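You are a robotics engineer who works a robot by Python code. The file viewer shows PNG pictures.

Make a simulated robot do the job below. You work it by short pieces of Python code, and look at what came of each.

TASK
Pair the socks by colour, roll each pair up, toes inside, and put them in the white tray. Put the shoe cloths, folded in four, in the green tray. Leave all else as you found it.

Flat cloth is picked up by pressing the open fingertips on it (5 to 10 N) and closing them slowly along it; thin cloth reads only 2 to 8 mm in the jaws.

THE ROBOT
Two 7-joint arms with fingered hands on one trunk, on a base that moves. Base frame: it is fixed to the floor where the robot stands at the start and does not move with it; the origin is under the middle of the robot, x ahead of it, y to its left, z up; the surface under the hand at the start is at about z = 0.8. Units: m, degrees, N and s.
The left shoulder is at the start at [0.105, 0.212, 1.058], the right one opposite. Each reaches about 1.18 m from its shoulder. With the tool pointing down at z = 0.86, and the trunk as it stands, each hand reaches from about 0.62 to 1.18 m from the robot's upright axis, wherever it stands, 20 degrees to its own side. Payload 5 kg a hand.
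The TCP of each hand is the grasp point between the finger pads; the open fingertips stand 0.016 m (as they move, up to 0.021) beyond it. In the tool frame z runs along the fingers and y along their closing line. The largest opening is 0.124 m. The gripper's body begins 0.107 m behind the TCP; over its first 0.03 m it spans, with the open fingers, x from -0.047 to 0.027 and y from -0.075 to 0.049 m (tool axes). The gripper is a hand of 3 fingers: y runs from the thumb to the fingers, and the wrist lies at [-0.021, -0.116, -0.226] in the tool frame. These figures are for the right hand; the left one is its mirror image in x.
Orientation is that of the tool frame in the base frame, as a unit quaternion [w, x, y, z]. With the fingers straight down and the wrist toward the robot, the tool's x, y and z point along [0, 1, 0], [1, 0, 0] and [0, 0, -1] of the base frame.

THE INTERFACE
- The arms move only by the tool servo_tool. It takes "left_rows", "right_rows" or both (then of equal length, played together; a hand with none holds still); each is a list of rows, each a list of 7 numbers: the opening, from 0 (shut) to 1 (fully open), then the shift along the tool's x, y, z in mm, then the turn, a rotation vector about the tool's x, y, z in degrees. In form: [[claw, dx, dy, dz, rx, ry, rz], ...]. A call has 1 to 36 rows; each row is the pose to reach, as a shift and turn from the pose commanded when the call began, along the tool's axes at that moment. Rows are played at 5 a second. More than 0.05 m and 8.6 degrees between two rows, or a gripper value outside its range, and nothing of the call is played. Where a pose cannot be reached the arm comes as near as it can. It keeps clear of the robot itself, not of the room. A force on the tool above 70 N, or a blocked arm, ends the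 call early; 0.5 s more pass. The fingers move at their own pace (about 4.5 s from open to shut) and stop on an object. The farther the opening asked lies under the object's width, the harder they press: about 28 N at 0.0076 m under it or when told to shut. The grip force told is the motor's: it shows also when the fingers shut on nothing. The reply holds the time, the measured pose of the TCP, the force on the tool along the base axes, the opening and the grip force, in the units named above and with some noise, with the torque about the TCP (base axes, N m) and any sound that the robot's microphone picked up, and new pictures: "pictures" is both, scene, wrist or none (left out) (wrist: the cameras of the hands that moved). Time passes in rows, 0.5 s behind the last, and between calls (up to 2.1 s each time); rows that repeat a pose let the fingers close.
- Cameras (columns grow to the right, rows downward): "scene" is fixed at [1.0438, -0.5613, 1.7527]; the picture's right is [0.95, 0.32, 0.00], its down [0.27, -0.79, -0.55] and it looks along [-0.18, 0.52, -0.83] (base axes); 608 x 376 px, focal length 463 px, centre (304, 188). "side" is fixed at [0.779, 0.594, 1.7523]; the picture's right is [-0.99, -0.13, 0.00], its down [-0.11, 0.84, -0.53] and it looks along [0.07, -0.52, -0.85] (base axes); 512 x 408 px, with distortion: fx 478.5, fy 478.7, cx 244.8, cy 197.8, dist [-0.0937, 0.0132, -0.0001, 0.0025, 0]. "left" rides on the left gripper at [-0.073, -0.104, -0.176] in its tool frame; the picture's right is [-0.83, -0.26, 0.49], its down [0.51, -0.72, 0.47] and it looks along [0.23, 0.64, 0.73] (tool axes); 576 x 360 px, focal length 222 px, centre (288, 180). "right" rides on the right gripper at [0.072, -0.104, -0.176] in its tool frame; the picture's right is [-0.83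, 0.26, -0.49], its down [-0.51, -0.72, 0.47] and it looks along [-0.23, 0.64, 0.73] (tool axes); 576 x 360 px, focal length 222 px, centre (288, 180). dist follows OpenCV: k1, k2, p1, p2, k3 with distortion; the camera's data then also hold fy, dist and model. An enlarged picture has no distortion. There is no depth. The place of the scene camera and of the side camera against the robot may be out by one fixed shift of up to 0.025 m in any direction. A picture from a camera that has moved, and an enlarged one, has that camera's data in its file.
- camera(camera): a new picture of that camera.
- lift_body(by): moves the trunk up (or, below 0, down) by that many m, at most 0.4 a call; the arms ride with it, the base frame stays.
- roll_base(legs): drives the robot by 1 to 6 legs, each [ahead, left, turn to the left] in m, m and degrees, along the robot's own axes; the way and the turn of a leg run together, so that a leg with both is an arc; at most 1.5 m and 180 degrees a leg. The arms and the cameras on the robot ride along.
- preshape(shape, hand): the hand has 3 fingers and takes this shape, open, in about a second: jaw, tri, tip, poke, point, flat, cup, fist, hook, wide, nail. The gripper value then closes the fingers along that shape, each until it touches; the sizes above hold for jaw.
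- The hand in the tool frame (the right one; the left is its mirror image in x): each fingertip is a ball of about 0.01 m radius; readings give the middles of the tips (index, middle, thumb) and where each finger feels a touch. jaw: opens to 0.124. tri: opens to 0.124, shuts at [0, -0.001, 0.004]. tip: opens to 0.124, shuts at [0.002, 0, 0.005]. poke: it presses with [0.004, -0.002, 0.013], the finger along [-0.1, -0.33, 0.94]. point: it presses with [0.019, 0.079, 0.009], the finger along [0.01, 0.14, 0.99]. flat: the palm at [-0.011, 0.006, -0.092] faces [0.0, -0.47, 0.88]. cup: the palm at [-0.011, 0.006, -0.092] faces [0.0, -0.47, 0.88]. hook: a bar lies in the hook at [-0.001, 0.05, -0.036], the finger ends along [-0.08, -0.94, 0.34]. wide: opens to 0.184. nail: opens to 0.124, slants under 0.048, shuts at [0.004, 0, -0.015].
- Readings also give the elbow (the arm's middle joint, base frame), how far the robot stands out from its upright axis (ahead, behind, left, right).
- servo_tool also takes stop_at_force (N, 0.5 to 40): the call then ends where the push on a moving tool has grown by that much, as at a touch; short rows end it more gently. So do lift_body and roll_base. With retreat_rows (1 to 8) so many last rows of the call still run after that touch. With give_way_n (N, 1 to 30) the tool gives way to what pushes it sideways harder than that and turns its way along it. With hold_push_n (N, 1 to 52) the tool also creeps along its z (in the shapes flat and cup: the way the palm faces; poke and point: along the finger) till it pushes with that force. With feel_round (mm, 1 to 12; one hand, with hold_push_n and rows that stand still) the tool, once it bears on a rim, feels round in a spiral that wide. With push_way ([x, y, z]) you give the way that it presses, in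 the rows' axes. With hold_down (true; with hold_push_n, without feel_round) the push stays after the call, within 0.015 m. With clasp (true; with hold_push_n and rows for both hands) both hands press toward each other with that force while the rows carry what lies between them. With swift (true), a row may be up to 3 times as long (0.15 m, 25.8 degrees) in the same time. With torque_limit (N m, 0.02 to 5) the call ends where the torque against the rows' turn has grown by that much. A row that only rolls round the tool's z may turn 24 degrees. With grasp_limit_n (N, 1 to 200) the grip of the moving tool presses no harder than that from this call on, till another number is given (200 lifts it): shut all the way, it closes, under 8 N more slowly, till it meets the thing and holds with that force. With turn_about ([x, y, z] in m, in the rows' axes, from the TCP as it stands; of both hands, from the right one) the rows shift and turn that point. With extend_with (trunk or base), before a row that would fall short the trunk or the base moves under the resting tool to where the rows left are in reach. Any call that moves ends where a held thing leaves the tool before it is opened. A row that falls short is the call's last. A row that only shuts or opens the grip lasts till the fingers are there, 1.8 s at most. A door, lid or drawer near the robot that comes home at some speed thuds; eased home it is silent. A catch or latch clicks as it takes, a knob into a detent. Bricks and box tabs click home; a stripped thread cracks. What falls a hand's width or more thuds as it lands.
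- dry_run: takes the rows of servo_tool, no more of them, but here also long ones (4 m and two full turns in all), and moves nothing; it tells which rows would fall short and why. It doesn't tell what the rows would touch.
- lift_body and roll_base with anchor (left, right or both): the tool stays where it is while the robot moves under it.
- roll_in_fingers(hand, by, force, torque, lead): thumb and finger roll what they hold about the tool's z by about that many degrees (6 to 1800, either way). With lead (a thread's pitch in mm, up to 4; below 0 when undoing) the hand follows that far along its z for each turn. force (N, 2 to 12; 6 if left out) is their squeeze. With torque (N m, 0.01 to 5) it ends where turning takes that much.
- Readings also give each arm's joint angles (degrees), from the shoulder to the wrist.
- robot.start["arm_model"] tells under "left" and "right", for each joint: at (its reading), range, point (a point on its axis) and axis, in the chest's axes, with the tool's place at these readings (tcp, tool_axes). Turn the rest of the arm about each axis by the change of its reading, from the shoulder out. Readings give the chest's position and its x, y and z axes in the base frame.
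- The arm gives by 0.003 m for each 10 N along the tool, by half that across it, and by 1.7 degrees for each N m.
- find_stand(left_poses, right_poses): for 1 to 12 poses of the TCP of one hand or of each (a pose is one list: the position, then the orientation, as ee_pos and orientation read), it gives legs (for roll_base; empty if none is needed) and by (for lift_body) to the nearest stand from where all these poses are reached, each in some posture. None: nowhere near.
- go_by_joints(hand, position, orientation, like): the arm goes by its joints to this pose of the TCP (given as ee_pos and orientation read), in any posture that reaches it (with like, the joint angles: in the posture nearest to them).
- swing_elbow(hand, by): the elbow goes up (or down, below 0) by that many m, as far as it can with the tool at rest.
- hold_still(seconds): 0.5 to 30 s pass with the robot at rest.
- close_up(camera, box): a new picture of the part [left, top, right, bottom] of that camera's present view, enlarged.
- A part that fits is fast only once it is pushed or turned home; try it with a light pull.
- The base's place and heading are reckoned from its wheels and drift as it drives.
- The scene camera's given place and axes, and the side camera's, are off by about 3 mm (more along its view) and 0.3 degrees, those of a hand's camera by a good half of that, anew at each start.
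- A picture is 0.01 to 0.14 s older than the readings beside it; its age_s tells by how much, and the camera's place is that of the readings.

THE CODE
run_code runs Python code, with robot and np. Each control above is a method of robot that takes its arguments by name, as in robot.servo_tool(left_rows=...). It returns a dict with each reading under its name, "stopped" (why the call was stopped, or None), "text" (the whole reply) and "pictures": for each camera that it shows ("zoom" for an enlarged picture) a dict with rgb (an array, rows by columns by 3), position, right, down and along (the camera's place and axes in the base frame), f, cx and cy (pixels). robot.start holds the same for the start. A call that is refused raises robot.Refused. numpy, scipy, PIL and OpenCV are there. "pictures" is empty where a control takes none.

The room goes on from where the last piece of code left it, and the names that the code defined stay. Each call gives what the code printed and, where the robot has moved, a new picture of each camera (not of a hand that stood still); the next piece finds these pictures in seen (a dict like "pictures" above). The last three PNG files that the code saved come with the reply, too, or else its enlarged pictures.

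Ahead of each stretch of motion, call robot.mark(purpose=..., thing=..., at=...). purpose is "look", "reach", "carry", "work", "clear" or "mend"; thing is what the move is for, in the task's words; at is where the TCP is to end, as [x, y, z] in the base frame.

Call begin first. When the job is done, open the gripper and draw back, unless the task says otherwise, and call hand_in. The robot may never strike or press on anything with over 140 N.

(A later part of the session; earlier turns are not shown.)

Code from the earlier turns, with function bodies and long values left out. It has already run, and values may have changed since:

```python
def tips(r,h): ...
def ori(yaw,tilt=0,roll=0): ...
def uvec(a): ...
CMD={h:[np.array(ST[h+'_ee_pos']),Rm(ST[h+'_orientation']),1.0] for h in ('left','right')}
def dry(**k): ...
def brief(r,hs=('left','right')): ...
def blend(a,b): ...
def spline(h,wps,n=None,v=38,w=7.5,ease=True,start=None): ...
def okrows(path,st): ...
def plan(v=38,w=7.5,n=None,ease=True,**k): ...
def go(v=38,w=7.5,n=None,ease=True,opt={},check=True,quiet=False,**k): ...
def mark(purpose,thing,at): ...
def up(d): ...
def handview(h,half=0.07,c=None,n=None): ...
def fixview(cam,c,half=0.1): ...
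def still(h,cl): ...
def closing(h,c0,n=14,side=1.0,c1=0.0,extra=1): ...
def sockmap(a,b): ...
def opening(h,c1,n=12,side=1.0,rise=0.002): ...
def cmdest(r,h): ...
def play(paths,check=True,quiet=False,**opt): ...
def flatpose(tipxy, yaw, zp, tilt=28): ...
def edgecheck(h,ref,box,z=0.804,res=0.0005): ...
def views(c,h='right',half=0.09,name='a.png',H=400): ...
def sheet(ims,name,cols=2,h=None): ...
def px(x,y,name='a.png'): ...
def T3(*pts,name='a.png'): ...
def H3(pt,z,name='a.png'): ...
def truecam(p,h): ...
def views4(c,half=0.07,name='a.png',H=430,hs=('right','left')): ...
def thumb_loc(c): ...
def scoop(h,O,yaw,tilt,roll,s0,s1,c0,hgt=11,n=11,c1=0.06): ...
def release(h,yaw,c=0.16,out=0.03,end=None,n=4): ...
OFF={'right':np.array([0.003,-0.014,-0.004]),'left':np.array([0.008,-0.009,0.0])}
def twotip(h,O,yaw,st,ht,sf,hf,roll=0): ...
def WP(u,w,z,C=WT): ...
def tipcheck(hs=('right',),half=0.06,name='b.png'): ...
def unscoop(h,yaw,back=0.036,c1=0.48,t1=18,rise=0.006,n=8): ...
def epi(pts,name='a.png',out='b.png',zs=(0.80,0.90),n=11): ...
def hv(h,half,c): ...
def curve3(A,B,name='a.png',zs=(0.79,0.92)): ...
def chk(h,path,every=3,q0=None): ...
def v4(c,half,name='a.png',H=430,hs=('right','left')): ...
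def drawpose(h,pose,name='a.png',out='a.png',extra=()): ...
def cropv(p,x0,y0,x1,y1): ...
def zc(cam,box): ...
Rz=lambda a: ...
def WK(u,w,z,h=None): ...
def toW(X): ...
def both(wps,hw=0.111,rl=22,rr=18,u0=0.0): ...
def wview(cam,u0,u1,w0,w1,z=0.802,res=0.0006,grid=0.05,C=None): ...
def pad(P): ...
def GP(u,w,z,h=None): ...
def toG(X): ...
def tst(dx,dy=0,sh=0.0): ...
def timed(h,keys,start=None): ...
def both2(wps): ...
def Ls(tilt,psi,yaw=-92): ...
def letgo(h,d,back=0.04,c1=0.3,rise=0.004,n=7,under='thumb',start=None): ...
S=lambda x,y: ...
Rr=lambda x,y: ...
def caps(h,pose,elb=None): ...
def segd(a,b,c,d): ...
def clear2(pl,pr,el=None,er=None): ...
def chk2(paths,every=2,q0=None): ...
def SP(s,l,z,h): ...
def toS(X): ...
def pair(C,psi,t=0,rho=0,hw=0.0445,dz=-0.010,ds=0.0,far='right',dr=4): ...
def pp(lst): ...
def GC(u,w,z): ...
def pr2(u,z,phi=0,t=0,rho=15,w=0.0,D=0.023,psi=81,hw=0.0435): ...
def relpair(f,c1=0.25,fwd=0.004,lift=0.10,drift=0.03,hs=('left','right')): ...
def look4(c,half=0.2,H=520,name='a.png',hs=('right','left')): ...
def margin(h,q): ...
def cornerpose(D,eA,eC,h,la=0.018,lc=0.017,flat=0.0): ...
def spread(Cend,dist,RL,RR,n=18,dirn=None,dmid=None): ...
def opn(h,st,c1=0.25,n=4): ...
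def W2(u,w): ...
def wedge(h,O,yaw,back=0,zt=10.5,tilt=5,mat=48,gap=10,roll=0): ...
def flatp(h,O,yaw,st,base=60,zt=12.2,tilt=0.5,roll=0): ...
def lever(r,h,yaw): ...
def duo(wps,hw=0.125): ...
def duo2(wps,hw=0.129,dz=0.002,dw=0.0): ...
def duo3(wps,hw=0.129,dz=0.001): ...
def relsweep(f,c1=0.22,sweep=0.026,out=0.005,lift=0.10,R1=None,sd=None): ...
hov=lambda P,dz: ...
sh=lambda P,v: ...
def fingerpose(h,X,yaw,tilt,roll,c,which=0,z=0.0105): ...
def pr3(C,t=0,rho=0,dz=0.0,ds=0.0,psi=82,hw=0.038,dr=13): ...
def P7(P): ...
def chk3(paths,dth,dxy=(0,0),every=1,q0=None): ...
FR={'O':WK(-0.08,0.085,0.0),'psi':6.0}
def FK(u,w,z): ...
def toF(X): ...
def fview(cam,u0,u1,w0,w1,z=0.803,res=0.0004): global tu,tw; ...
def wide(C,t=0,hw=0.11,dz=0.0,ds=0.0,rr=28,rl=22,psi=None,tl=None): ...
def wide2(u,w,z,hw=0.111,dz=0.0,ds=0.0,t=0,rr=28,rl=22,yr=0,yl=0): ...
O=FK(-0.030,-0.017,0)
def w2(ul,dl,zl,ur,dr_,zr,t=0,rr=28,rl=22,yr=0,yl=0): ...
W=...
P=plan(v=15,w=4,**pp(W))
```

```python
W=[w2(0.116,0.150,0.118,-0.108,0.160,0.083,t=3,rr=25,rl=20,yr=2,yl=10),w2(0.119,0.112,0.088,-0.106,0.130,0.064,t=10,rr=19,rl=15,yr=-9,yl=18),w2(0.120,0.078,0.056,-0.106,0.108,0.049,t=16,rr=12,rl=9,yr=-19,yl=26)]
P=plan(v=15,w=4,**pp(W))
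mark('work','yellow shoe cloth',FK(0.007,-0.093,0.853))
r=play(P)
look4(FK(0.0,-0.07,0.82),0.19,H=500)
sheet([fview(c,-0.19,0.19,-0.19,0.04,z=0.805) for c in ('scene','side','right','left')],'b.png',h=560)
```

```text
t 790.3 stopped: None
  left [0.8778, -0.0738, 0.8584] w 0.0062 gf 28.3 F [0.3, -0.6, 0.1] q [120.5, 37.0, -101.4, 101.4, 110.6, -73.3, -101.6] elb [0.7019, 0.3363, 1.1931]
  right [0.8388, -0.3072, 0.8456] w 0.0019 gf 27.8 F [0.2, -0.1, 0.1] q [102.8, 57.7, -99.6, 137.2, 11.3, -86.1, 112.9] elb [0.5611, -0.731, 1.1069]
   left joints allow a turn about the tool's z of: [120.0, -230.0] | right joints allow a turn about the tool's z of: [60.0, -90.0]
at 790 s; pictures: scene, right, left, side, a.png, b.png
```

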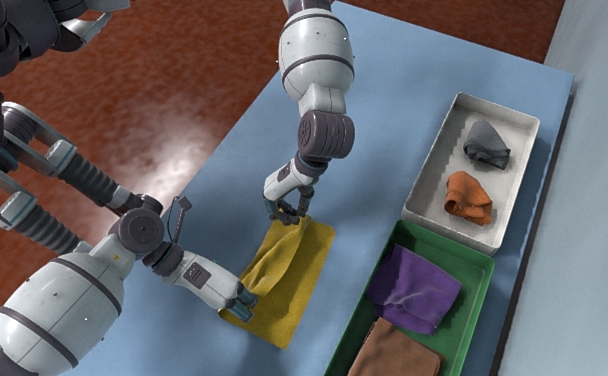

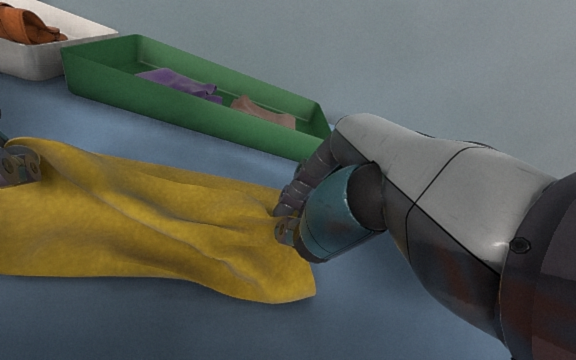

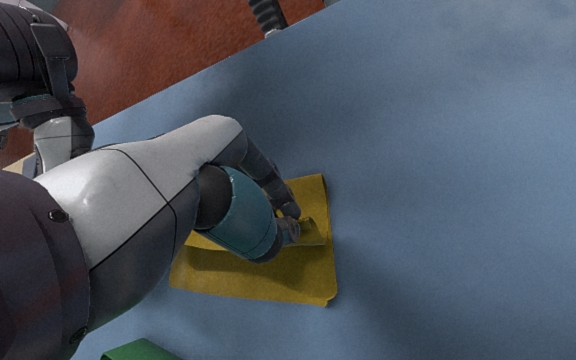

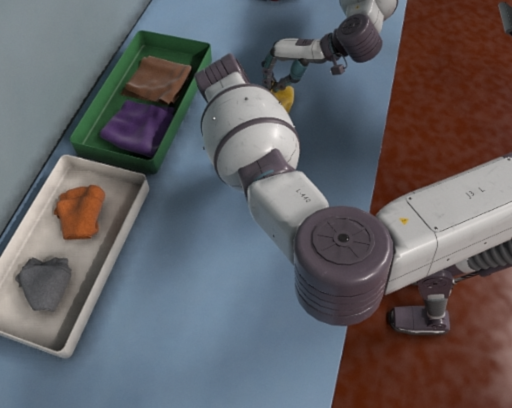

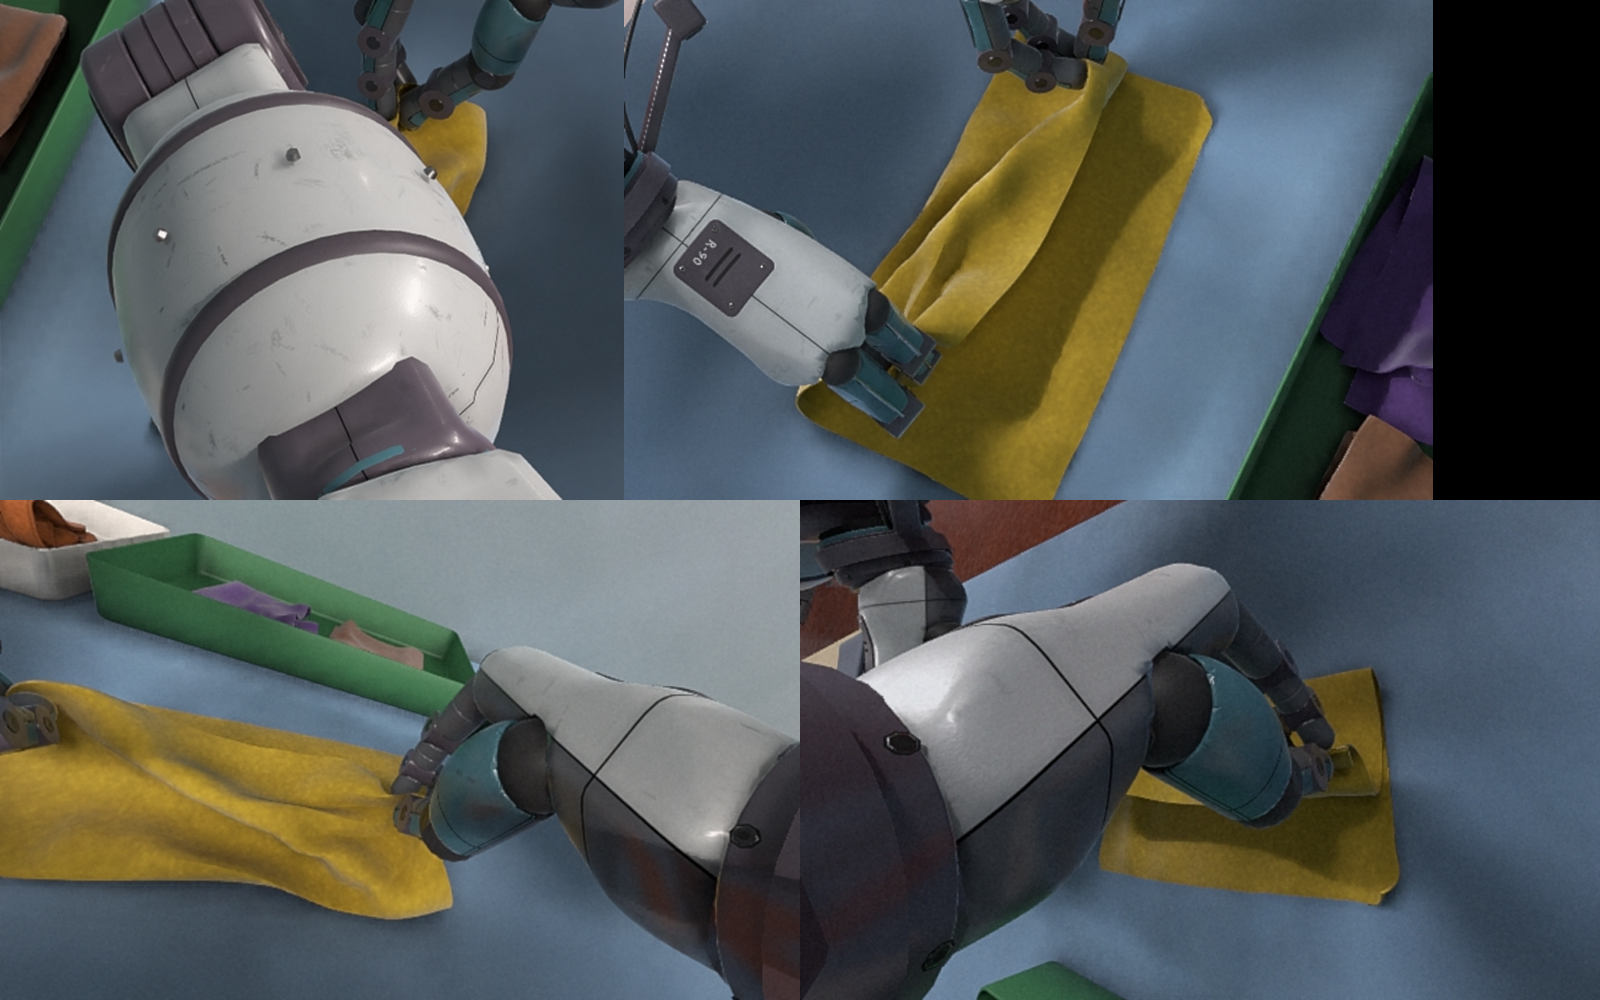

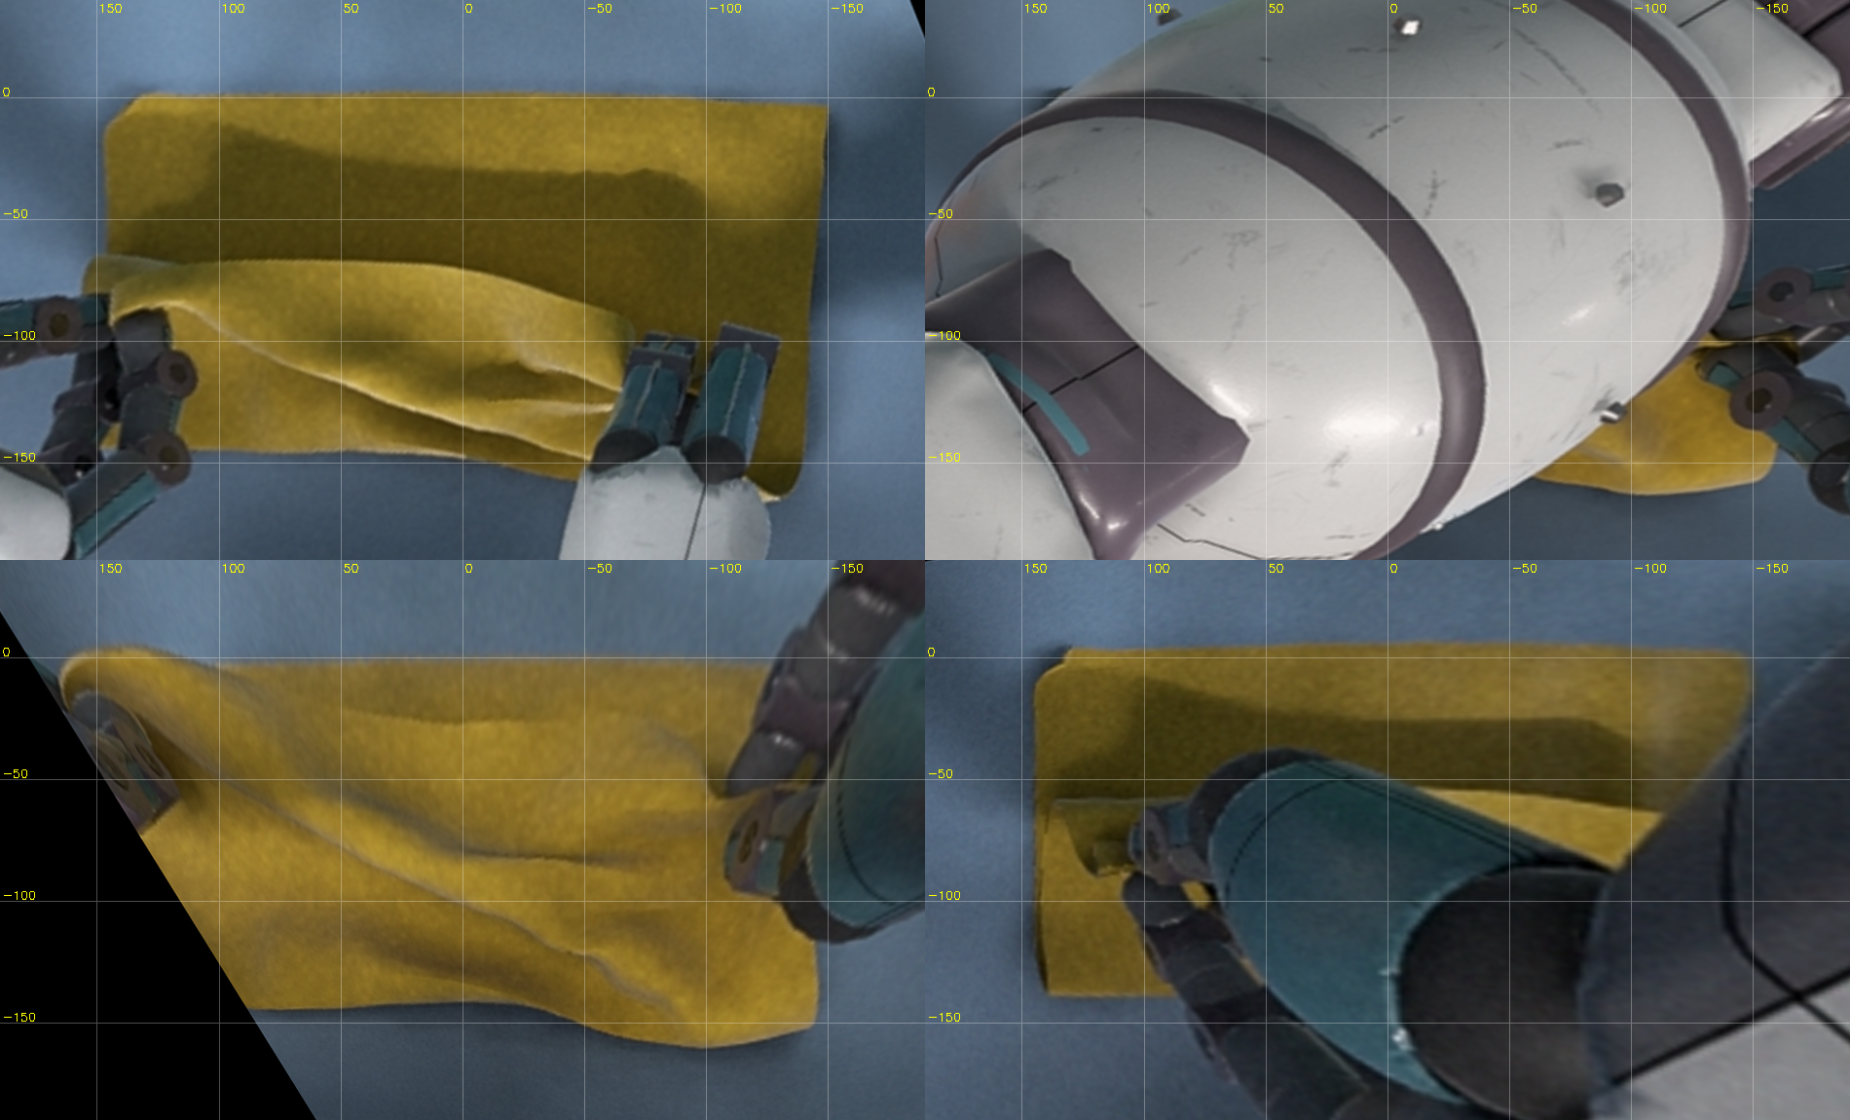

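```python
W=[w2(0.120,0.060,0.045,-0.112,0.066,0.045,t=16,rr=10,rl=8,yr=-22,yl=28)]
P=plan(n=6,**pp(W)); chk2(P,every=5)
r=play(P)
look4(FK(0.0,-0.06,0.82),0.19,H=500)
sheet([fview(c,-0.19,0.19,-0.19,0.04,z=0.805) for c in ('scene','side','right','left')],'b.png',h=560)
```

```text
0 (np.float64(0.123), 6, 8) {'left': (0, 0, 101), 'right': (0, 0, 136)}
5 (np.float64(0.101), 6, 8) {'left': (0, 0, 97), 'right': (0, 0, 131)}
{'left': array([ 120.,   35., -102.,   98.,  110.,  -73., -101.]), 'right': array([104.,  55., -98., 131.,  15., -87., 112.])}
t 792.4 stopped: None
  left [0.8966, -0.0744, 0.8486] w 0.0062 gf 28.9 F [-0.1, -0.4, -0.1] q [119.7, 35.4, -101.6, 98.0, 110.1, -73.4, -100.8] elb [0.7091, 0.3249, 1.189]
  right [0.8804, -0.3164, 0.8423] w 0.0019 gf 28.3 F [0.1, 0.1, -0.2] q [103.8, 55.0, -98.5, 131.4, 14.3, -86.9, 112.2] elb [0.5809, -0.717, 1.108]
   left joints allow a turn about the tool's z of: [110.0, -210.0] | right joints allow a turn about the tool's z of: [60.0, -90.0]
at 792 s; pictures: scene, right, left, side, a.png, b.png
```

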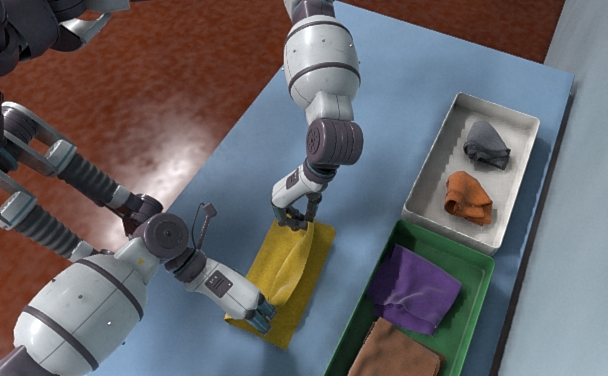

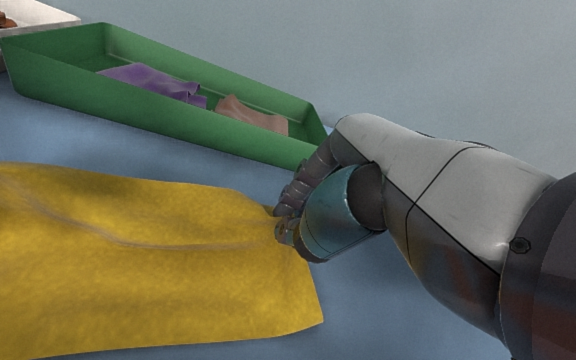

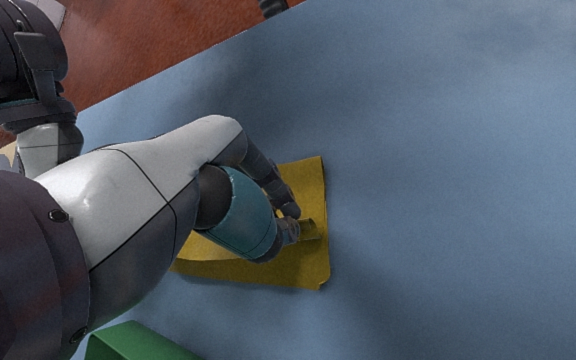

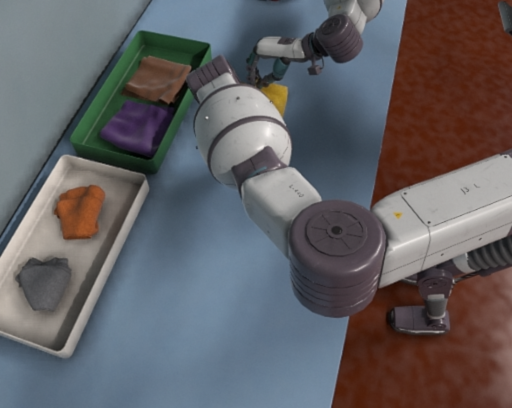

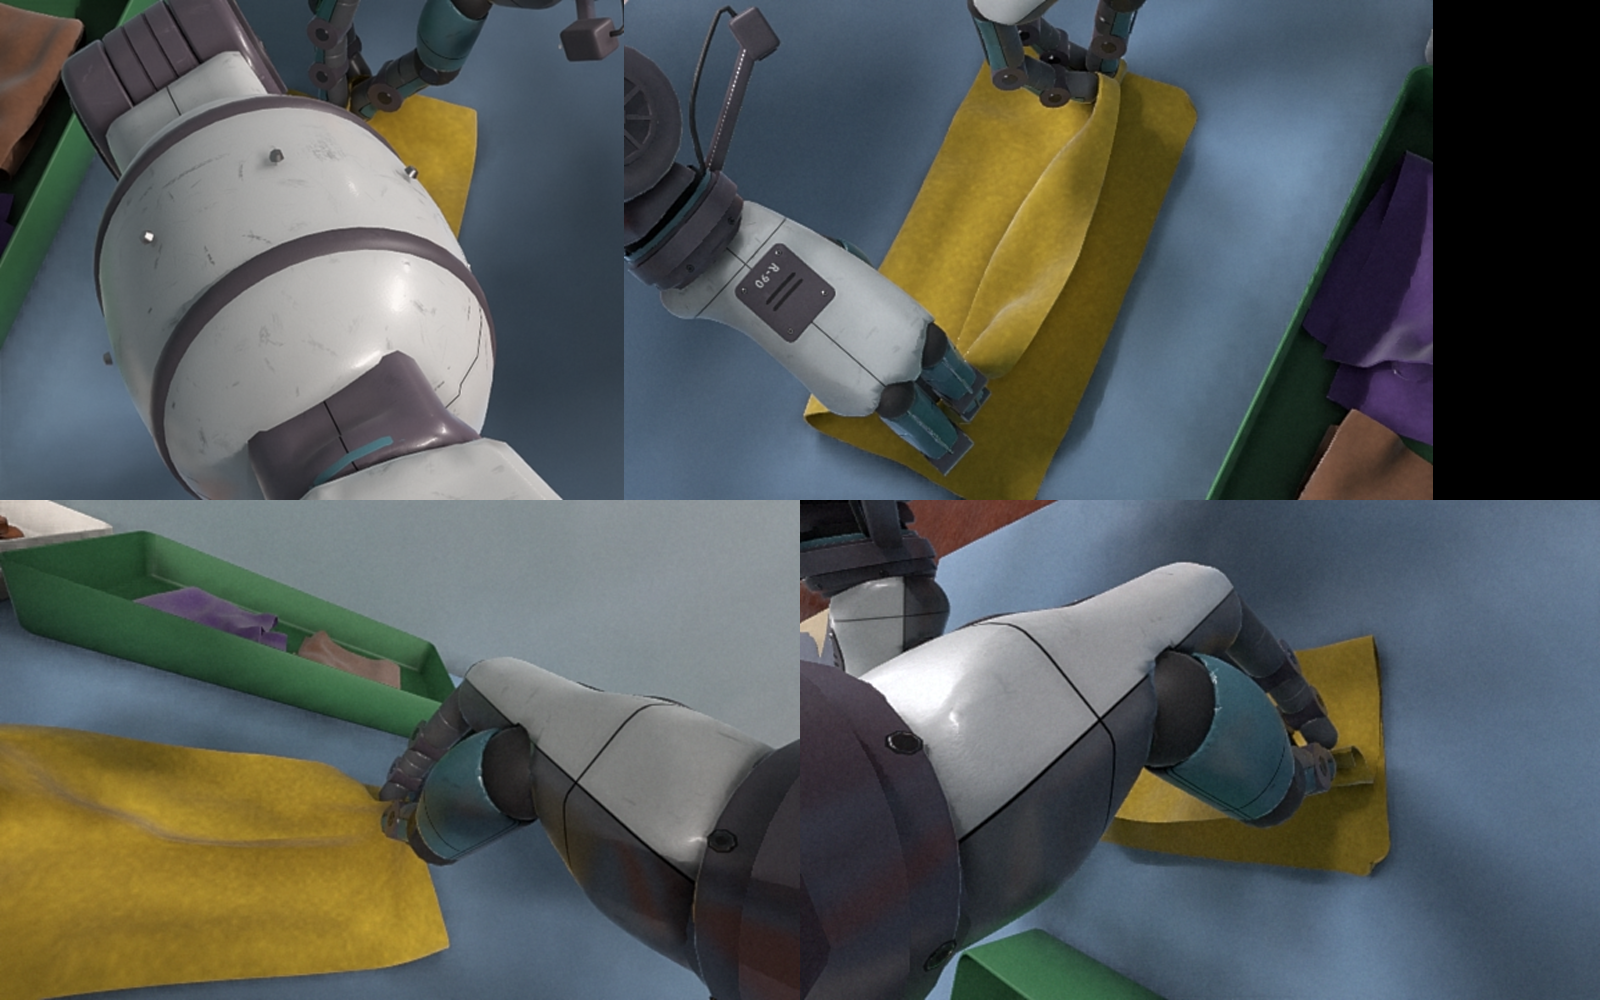

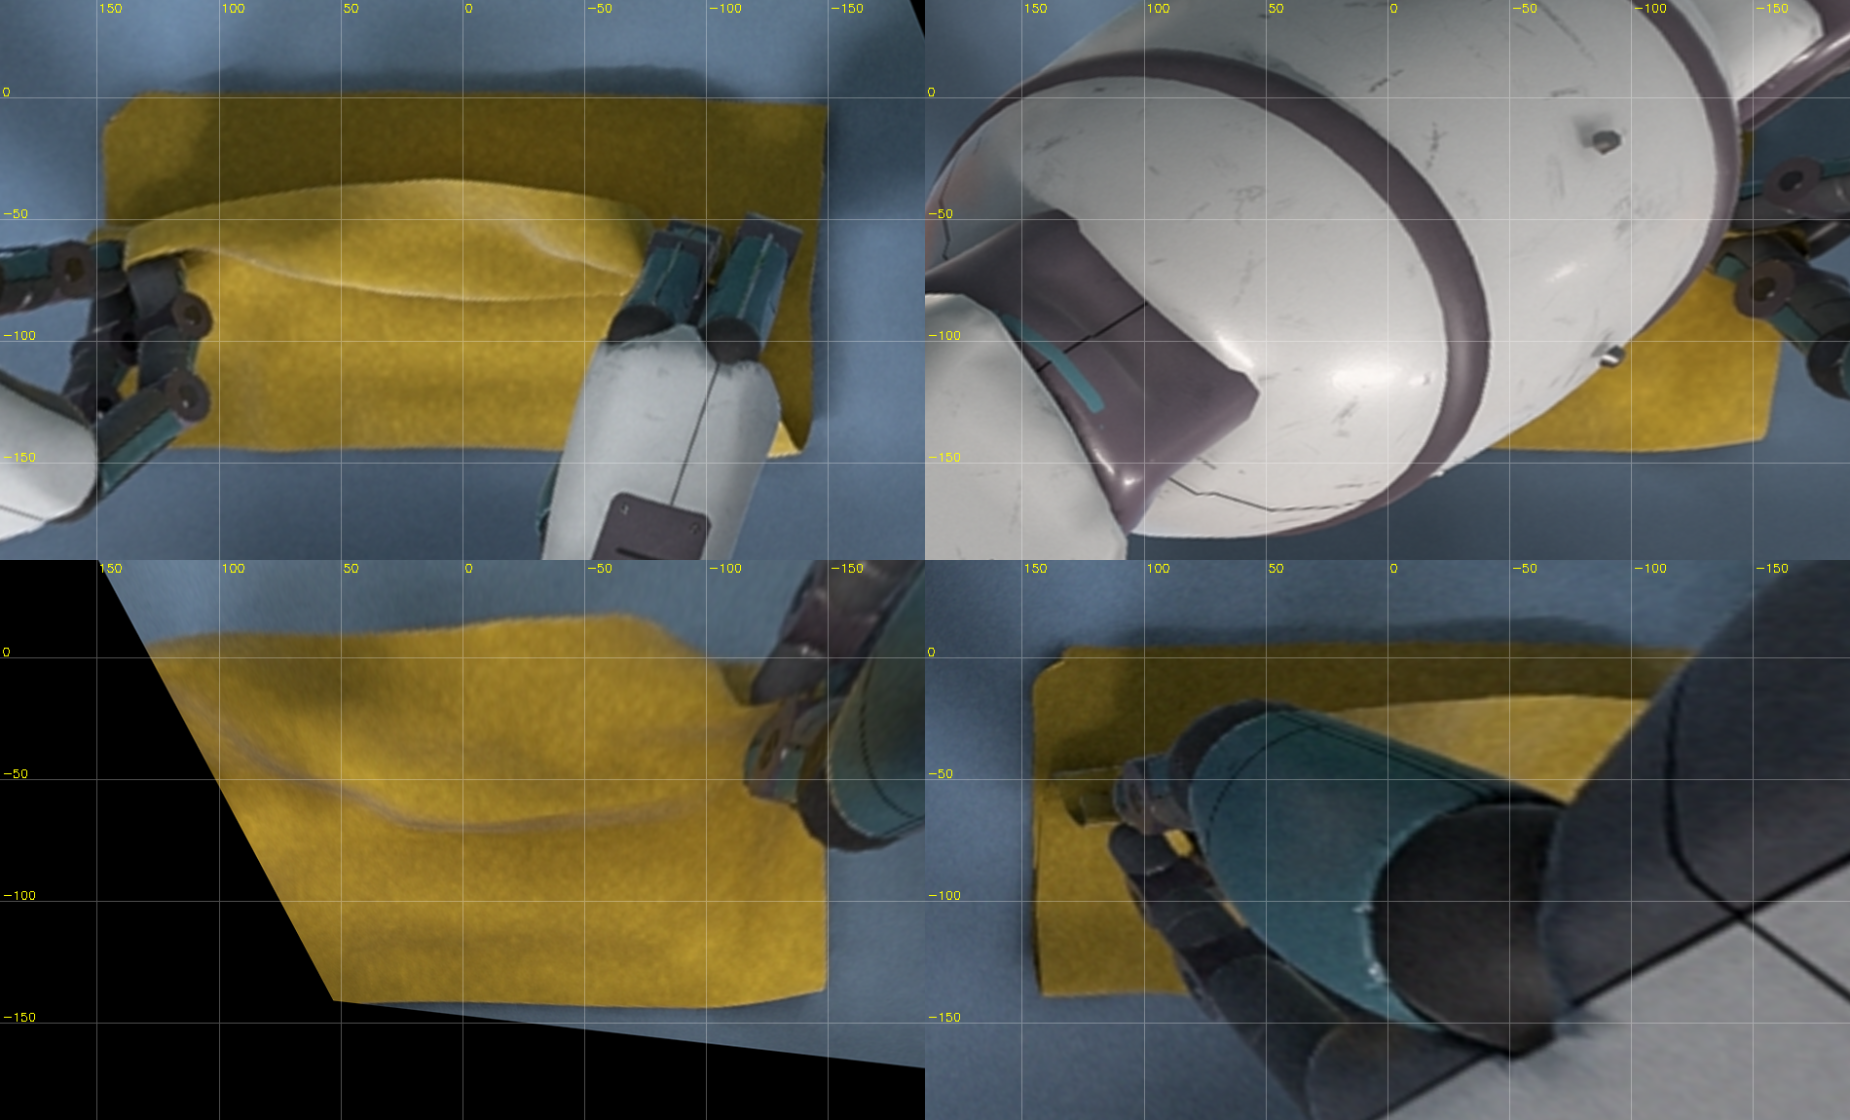

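```python
P=plan(n=5,**pp([w2(0.121,0.044,0.030,-0.114,0.048,0.030,t=14,rr=6,rl=5,yr=-22,yl=26)]))
r=play(P,quiet=True)
def rel2(fs,c1=0.25,fwd=0.006):
    out={}
    for h,f in fs.items():
        p,R,_=CMD[h]; out[h]=[(p+f*(0.062*c1*k*0.9+fwd*k)+up(0.003*k*k),R,c1*k) for k in (0.2,0.4,0.6,0.8,1.0)]
    return out
psi=FR['psi']; fs={'right':uvec(psi-22),'left':uvec(psi+26)}
A=rel2(fs)
a=A['right'][-1]; A['right']+=timed('right',[(3,a[0]+fs['right']*0.016+up(0.018),a[1],0.28),(7,a[0]+fs['right']*0.025+up(0.075),ori(psi-10,8,3),0.33),(14,FK(-0.03,0.0,0.945)+OFF['right'],ori(psi+35,0,0),0.42)],start=a)
a=A['left'][-1]; A['left']+=timed('left',[(3,a[0]+fs['left']*0.016+up(0.018),a[1],0.28),(7,a[0]+fs['left']*0.025+up(0.07),ori(psi-145,-7,4),0.3),(14,FK(0.19,-0.10,0.925)+OFF['left'],ori(psi-105,0,3),0.33)],start=a)
chk2(A,every=3)
mark('clear','yellow shoe cloth',FK(0.08,-0.05,0.935))
r=play(A)
sheet([fview(c,-0.19,0.19,-0.19,0.04,z=0.805) for c in ('scene','side','right','left')],'b.png',h=560)
```

```text
0 (np.float64(0.092), 6, 8) {'left': (0, 0, 91), 'right': (0, 0, 126)}
3 (np.float64(0.1), 6, 8) {'left': (0, 0, 89), 'right': (0, 0, 125)}
6 (np.float64(0.109), 6, 8) {'left': (0, 0, 87), 'right': (0, 0, 124)}
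9 (np.float64(0.131), 6, 8) {'left': (0, 0, 84), 'right': (0, 0, 123)}
12 (np.float64(0.157), 6, 8) {'left': (0, 0, 83), 'right': (0, 0, 122)}
15 (np.float64(0.154), 6, 8) {'left': (0, 0, 96), 'right': (0, 0, 118)}
18 (np.float64(0.15), 5, 3) {'left': (0, 0, 106), 'right': (0, 0, 112)}
{'left': array([ 124.,   53., -100.,  106.,  122.,  -61.,  -66.]), 'right': array([122.,  50., -96., 113.,  67., -54.,  38.])}
t 798.1 stopped: None
  right [0.9503, -0.2374, 0.9433] w 0.0502 gf 0.0 F [-0.2, 0.0, -0.2] q [122.0, 49.8, -96.2, 112.5, 67.5, -54.3, 38.0] elb [0.6269, -0.689, 1.2071]
  left [0.8596, -0.0025, 0.9273] w 0.04 gf 0.0 F [0.1, -0.6, 0.4] q [122.9, 52.9, -99.2, 106.5, 121.3, -60.8, -65.1] elb [0.6161, 0.4379, 1.209]
   left joints allow a turn about the tool's z of: [140.0, -200.0] | right joints allow a turn about the tool's z of: [140.0, -200.0]
at 798 s; pictures: scene, right, left, side, b.png
```

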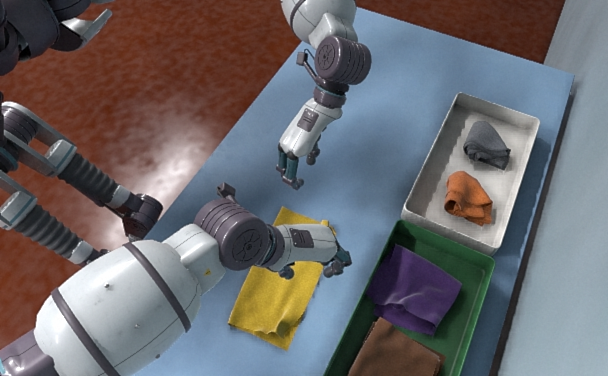

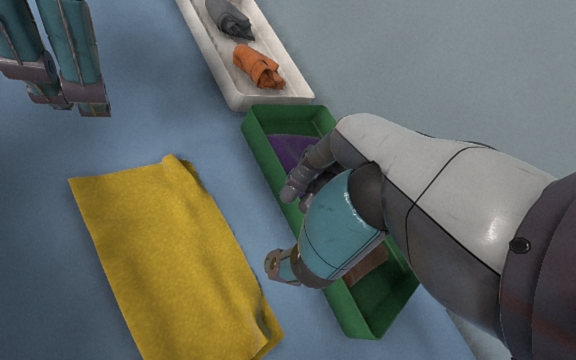

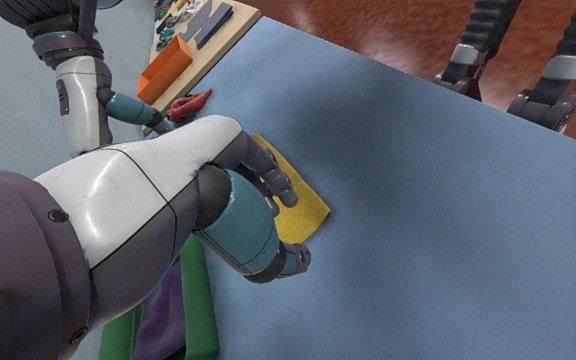

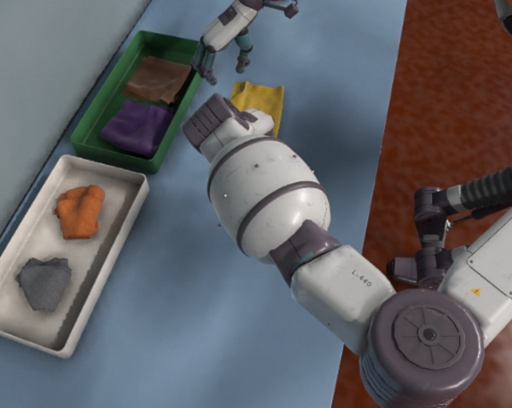

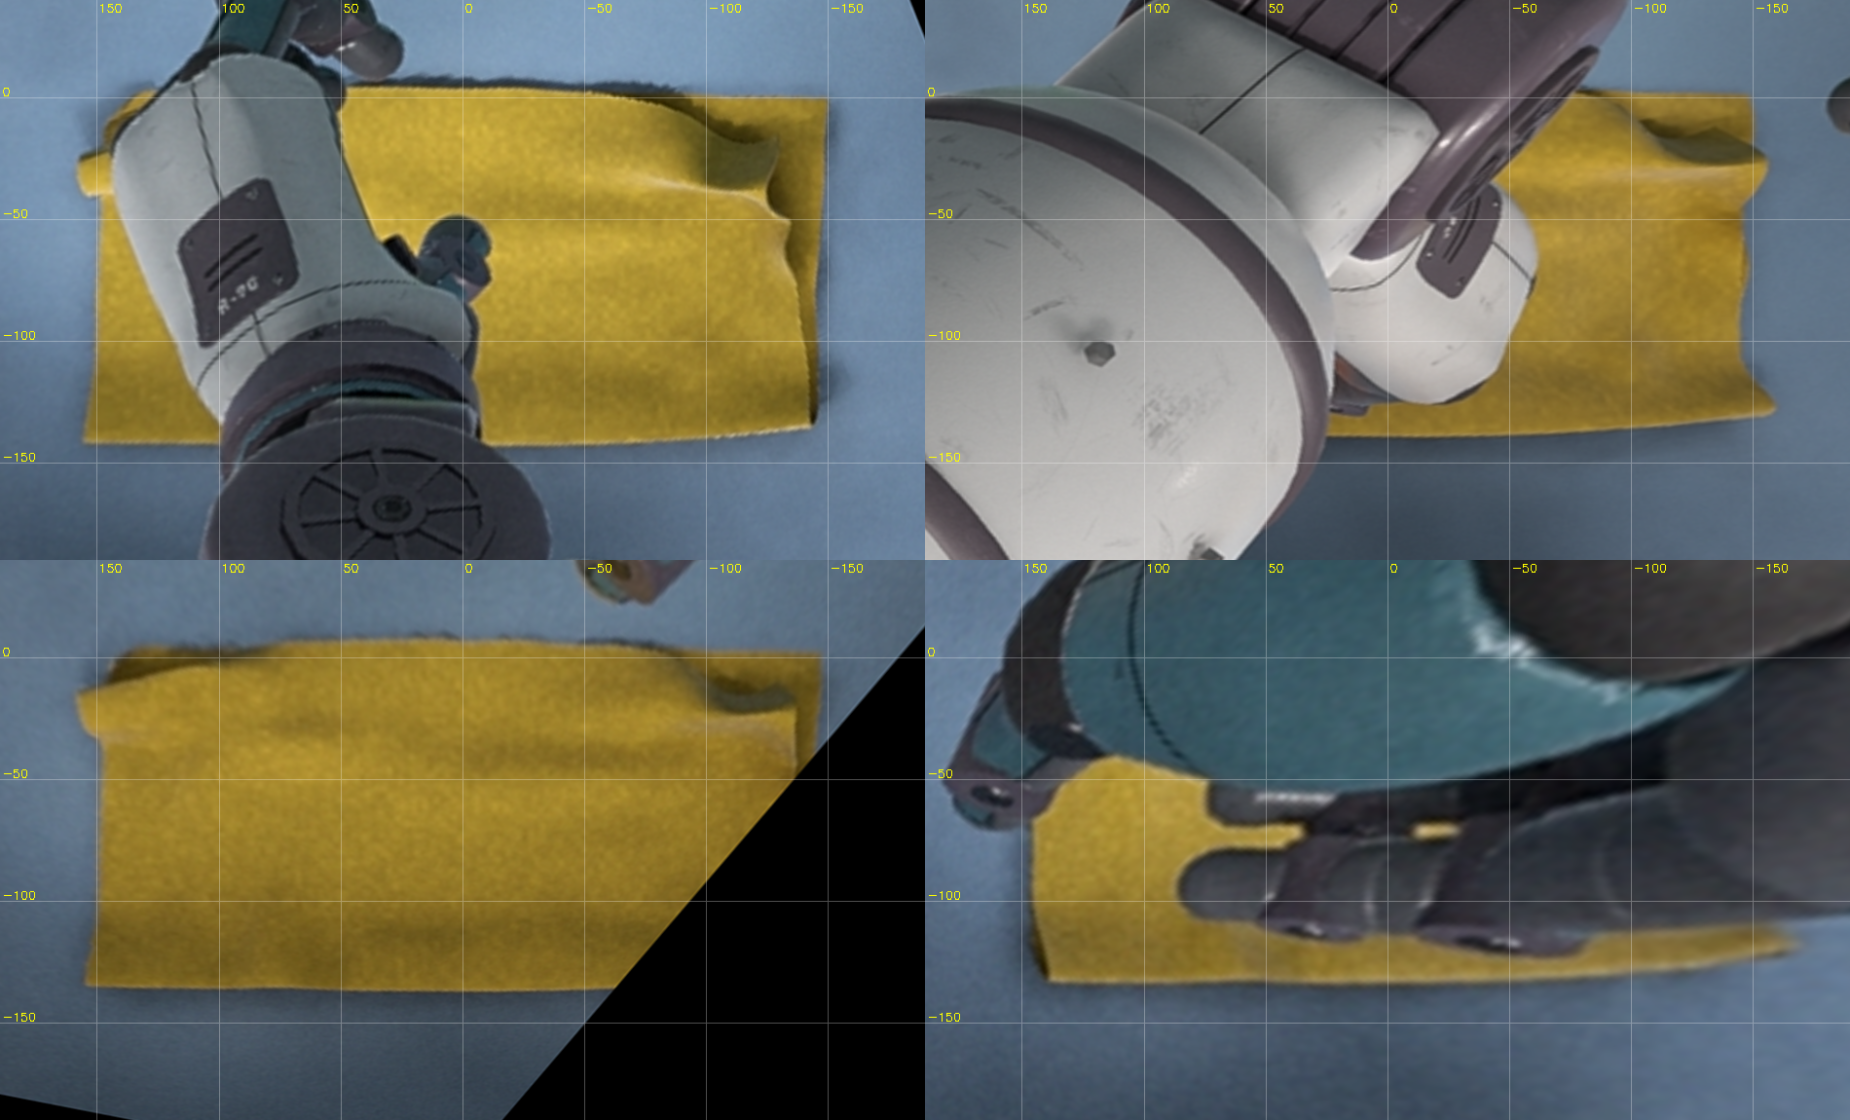

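```python
sheet([hv('right',0.07,FK(0.13,-0.03,0.81)),hv('left',0.06,FK(0.14,-0.11,0.81)),fixview('scene',FK(0.135,-0.06,0.81),0.07)],'a.png',h=560)
```

```text
at 798 s; pictures: a.png
```

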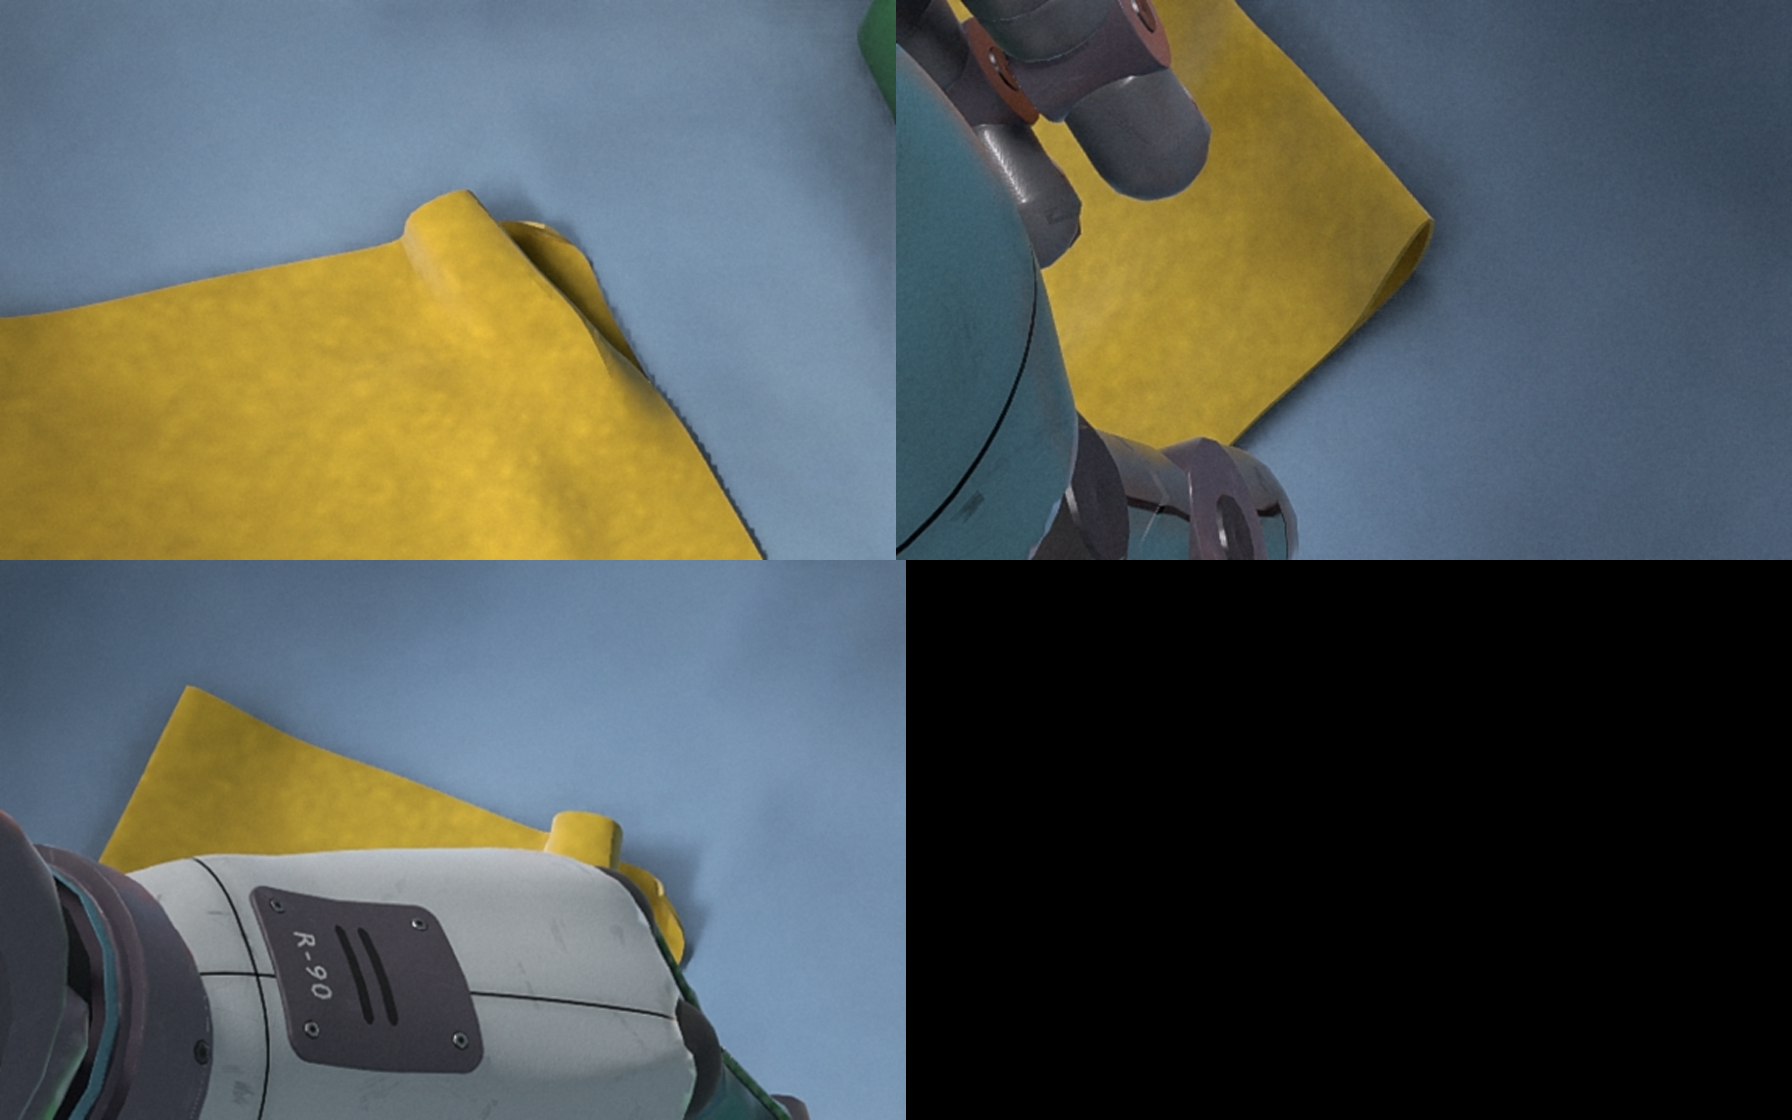

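```python
for nm,pt,z in [('R edge',(200,277),0.804),('R edge',(400,240),0.804),('R bot corner',(560,235),0.803),('L mouth',(1430,222),0.806),('L edge',(1350,330),0.804),('L edge',(1240,440),0.804),('L loop',(1300,70),0.806)]:
    print(nm,toF(H3(pt,z)))
psi=FR['psi']
ER=twotip('right',FK(0.147,-0.033,0),psi+90,-61,13.2,17,9.6,1.0)
EL=twotip('left',FK(0.145,-0.121,0),psi-90,-19,11.0,42,11.4,2.0)
P={'right':timed('right',[(6,FK(0.07,-0.015,0.92)+OFF['right'],ori(psi+68,-1,2),0.45),(11,ER[0]+up(0.04),ER[1],ER[2]),(15,ER[0]+up(0.006),ER[1],ER[2])]),
   'left':timed('left',[(6,FK(0.16,-0.122,0.895)+OFF['left'],ori(psi-94,0,4),0.33),(11,EL[0]+up(0.035),EL[1],EL[2]),(15,EL[0]+up(0.008),EL[1],EL[2])])}
q=chk2(P,every=2)
```

```text
R edge [150.3 -77.    4. ]
R edge [147.8 -34.3   4. ]
R bot corner [138.8   3.1   3. ]
L mouth [ 141.5 -132.2    6. ]
L edge [ 146.1 -103.6    4. ]
L edge [147.3 -69.5   4. ]
L loop [  87.5 -133.2    6. ]
0 (np.float64(0.141), 5, 3) {'left': (0, 0, 107), 'right': (0, 0, 111)}
2 (np.float64(0.107), 5, 3) {'left': (0, 0, 110), 'right': (0, 0, 107)}
4 (np.float64(0.079), 6, 3) {'left': (0, 0, 112), 'right': (0, 0, 104)}
6 (np.float64(0.051), 6, 3) {'left': (0, 0, 113), 'right': (0, 0, 100)}
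8 (np.float64(0.026), 6, 6) {'left': (0, 0, 112), 'right': (0, 0, 97)}
10 (np.float64(0.014), 6, 6) {'left': (0, 0, 112), 'right': (0, 0, 93)}
12 (np.float64(0.014), 6, 6) {'left': (0, 0, 111), 'right': (0, 0, 93)}
14 (np.float64(0.014), 6, 6) {'left': (0, 0, 111), 'right': (0, 0, 92)}
{'left': array([ 118.,   50., -107.,  111.,  106.,  -42.,  -44.]), 'right': array([110.,  30., -95.,  93.,  99., -50., -32.])}
at 798 s; pictures: none, as the robot has not moved
```

```python
ER=twotip('right',FK(0.147,-0.031,0),psi+90,-61,13.2,17,9.6,1.0)
EL=twotip('left',FK(0.144,-0.118,0),psi-90,-19,11.0,42,11.4,3.5)
P={'right':timed('right',[(6,FK(0.07,-0.015,0.92)+OFF['right'],ori(psi+68,-1,2),0.45),(11,ER[0]+up(0.04),ER[1],ER[2]),(15,ER[0]+up(0.006),ER[1],ER[2])]),
   'left':timed('left',[(6,FK(0.16,-0.122,0.895)+OFF['left'],ori(psi-94,0,5),0.33),(11,EL[0]+up(0.035),EL[1],EL[2]),(15,EL[0]+up(0.007),EL[1],EL[2])])}
q=chk2(P,every=7)
mark('reach','yellow shoe cloth',FK(0.13,-0.075,0.815))
r=play(P)
r=play({h:[tuple(CMD[h])]*4 for h in ('left','right')},hold_push_n=5.5); print(lever(r,'left',psi-90),lever(r,'right',psi+90))
for h in ('left','right'): print(h,[toF(a-OFF[h]) for a in tips(r,h)])
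sheet([hv('right',0.07,FK(0.135,-0.04,0.81)),hv('left',0.06,FK(0.14,-0.11,0.81))],'a.png',h=560)
```

```text
0 (np.float64(0.141), 5, 3) {'left': (0, 0, 107), 'right': (0, 0, 111)}
7 (np.float64(0.04), 6, 3) {'left': (0, 0, 113), 'right': (0, 0, 98)}
14 (np.float64(0.017), 6, 6) {'left': (0, 0, 111), 'right': (0, 0, 92)}
{'left': array([ 118.,   50., -107.,  112.,  105.,  -41.,  -43.]), 'right': array([110.,  30., -95.,  92., 100., -51., -32.])}
t 801.4 stopped: None
  right [0.9277, -0.0809, 0.8153] w 0.0558 gf 0.1 F [-0.1, -0.2, -0.1] q [109.9, 30.3, -94.4, 92.3, 99.1, -50.9, -31.9] elb [0.716, -0.557, 1.121]
  left [0.8393, -0.059, 0.8218] w 0.04 gf 0.0 F [0.1, -0.5, 0.3] q [118.7, 49.6, -107.6, 111.8, 104.5, -40.5, -43.1] elb [0.6348, 0.419, 1.1812]
   left joints allow a turn about the tool's z of: [80.0, -170.0] | right joints allow a turn about the tool's z of: [80.0, -150.0]
t 802.8 stopped: None
  left [0.8386, -0.0592, 0.8203] w 0.0409 gf 0.0 F [-0.5, -0.1, 5.1] q [118.2, 49.7, -107.4, 111.6, 104.7, -40.3, -43.6] elb [0.6338, 0.42, 1.178]
  right [0.9273, -0.0814, 0.8123] w 0.0564 gf 0.1 F [-0.2, -0.6, 5.3] q [109.3, 30.4, -94.1, 92.2, 99.0, -50.5, -32.3] elb [0.7151, -0.5579, 1.1172]
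   left_mean force: [0.29, -0.11, 3.84] | right_mean force: [-0.08, -0.21, 3.91] | right_touch: [[0.0123, 0.0395, 0.0161], [-0.0183, 0.0357, 0.0155], -] | left joints allow a turn about the tool's z of: [90.0, -170.0] | right joints allow a turn about the tool's z of: [80.0, -150.0]
(31, 5.1) (32, 5.3)
left [array([ 102.6, -125.6,   12.7]), array([ 102.8, -101.9,   13.8]), array([ 163.6, -118. ,   13.7])]
right [array([161.1, -39.3,   9.1]), array([161.7, -16. ,   9.5]), array([ 85.7, -30.9,  13. ])]
at 803 s; pictures: scene, right, left, side, a.png
```

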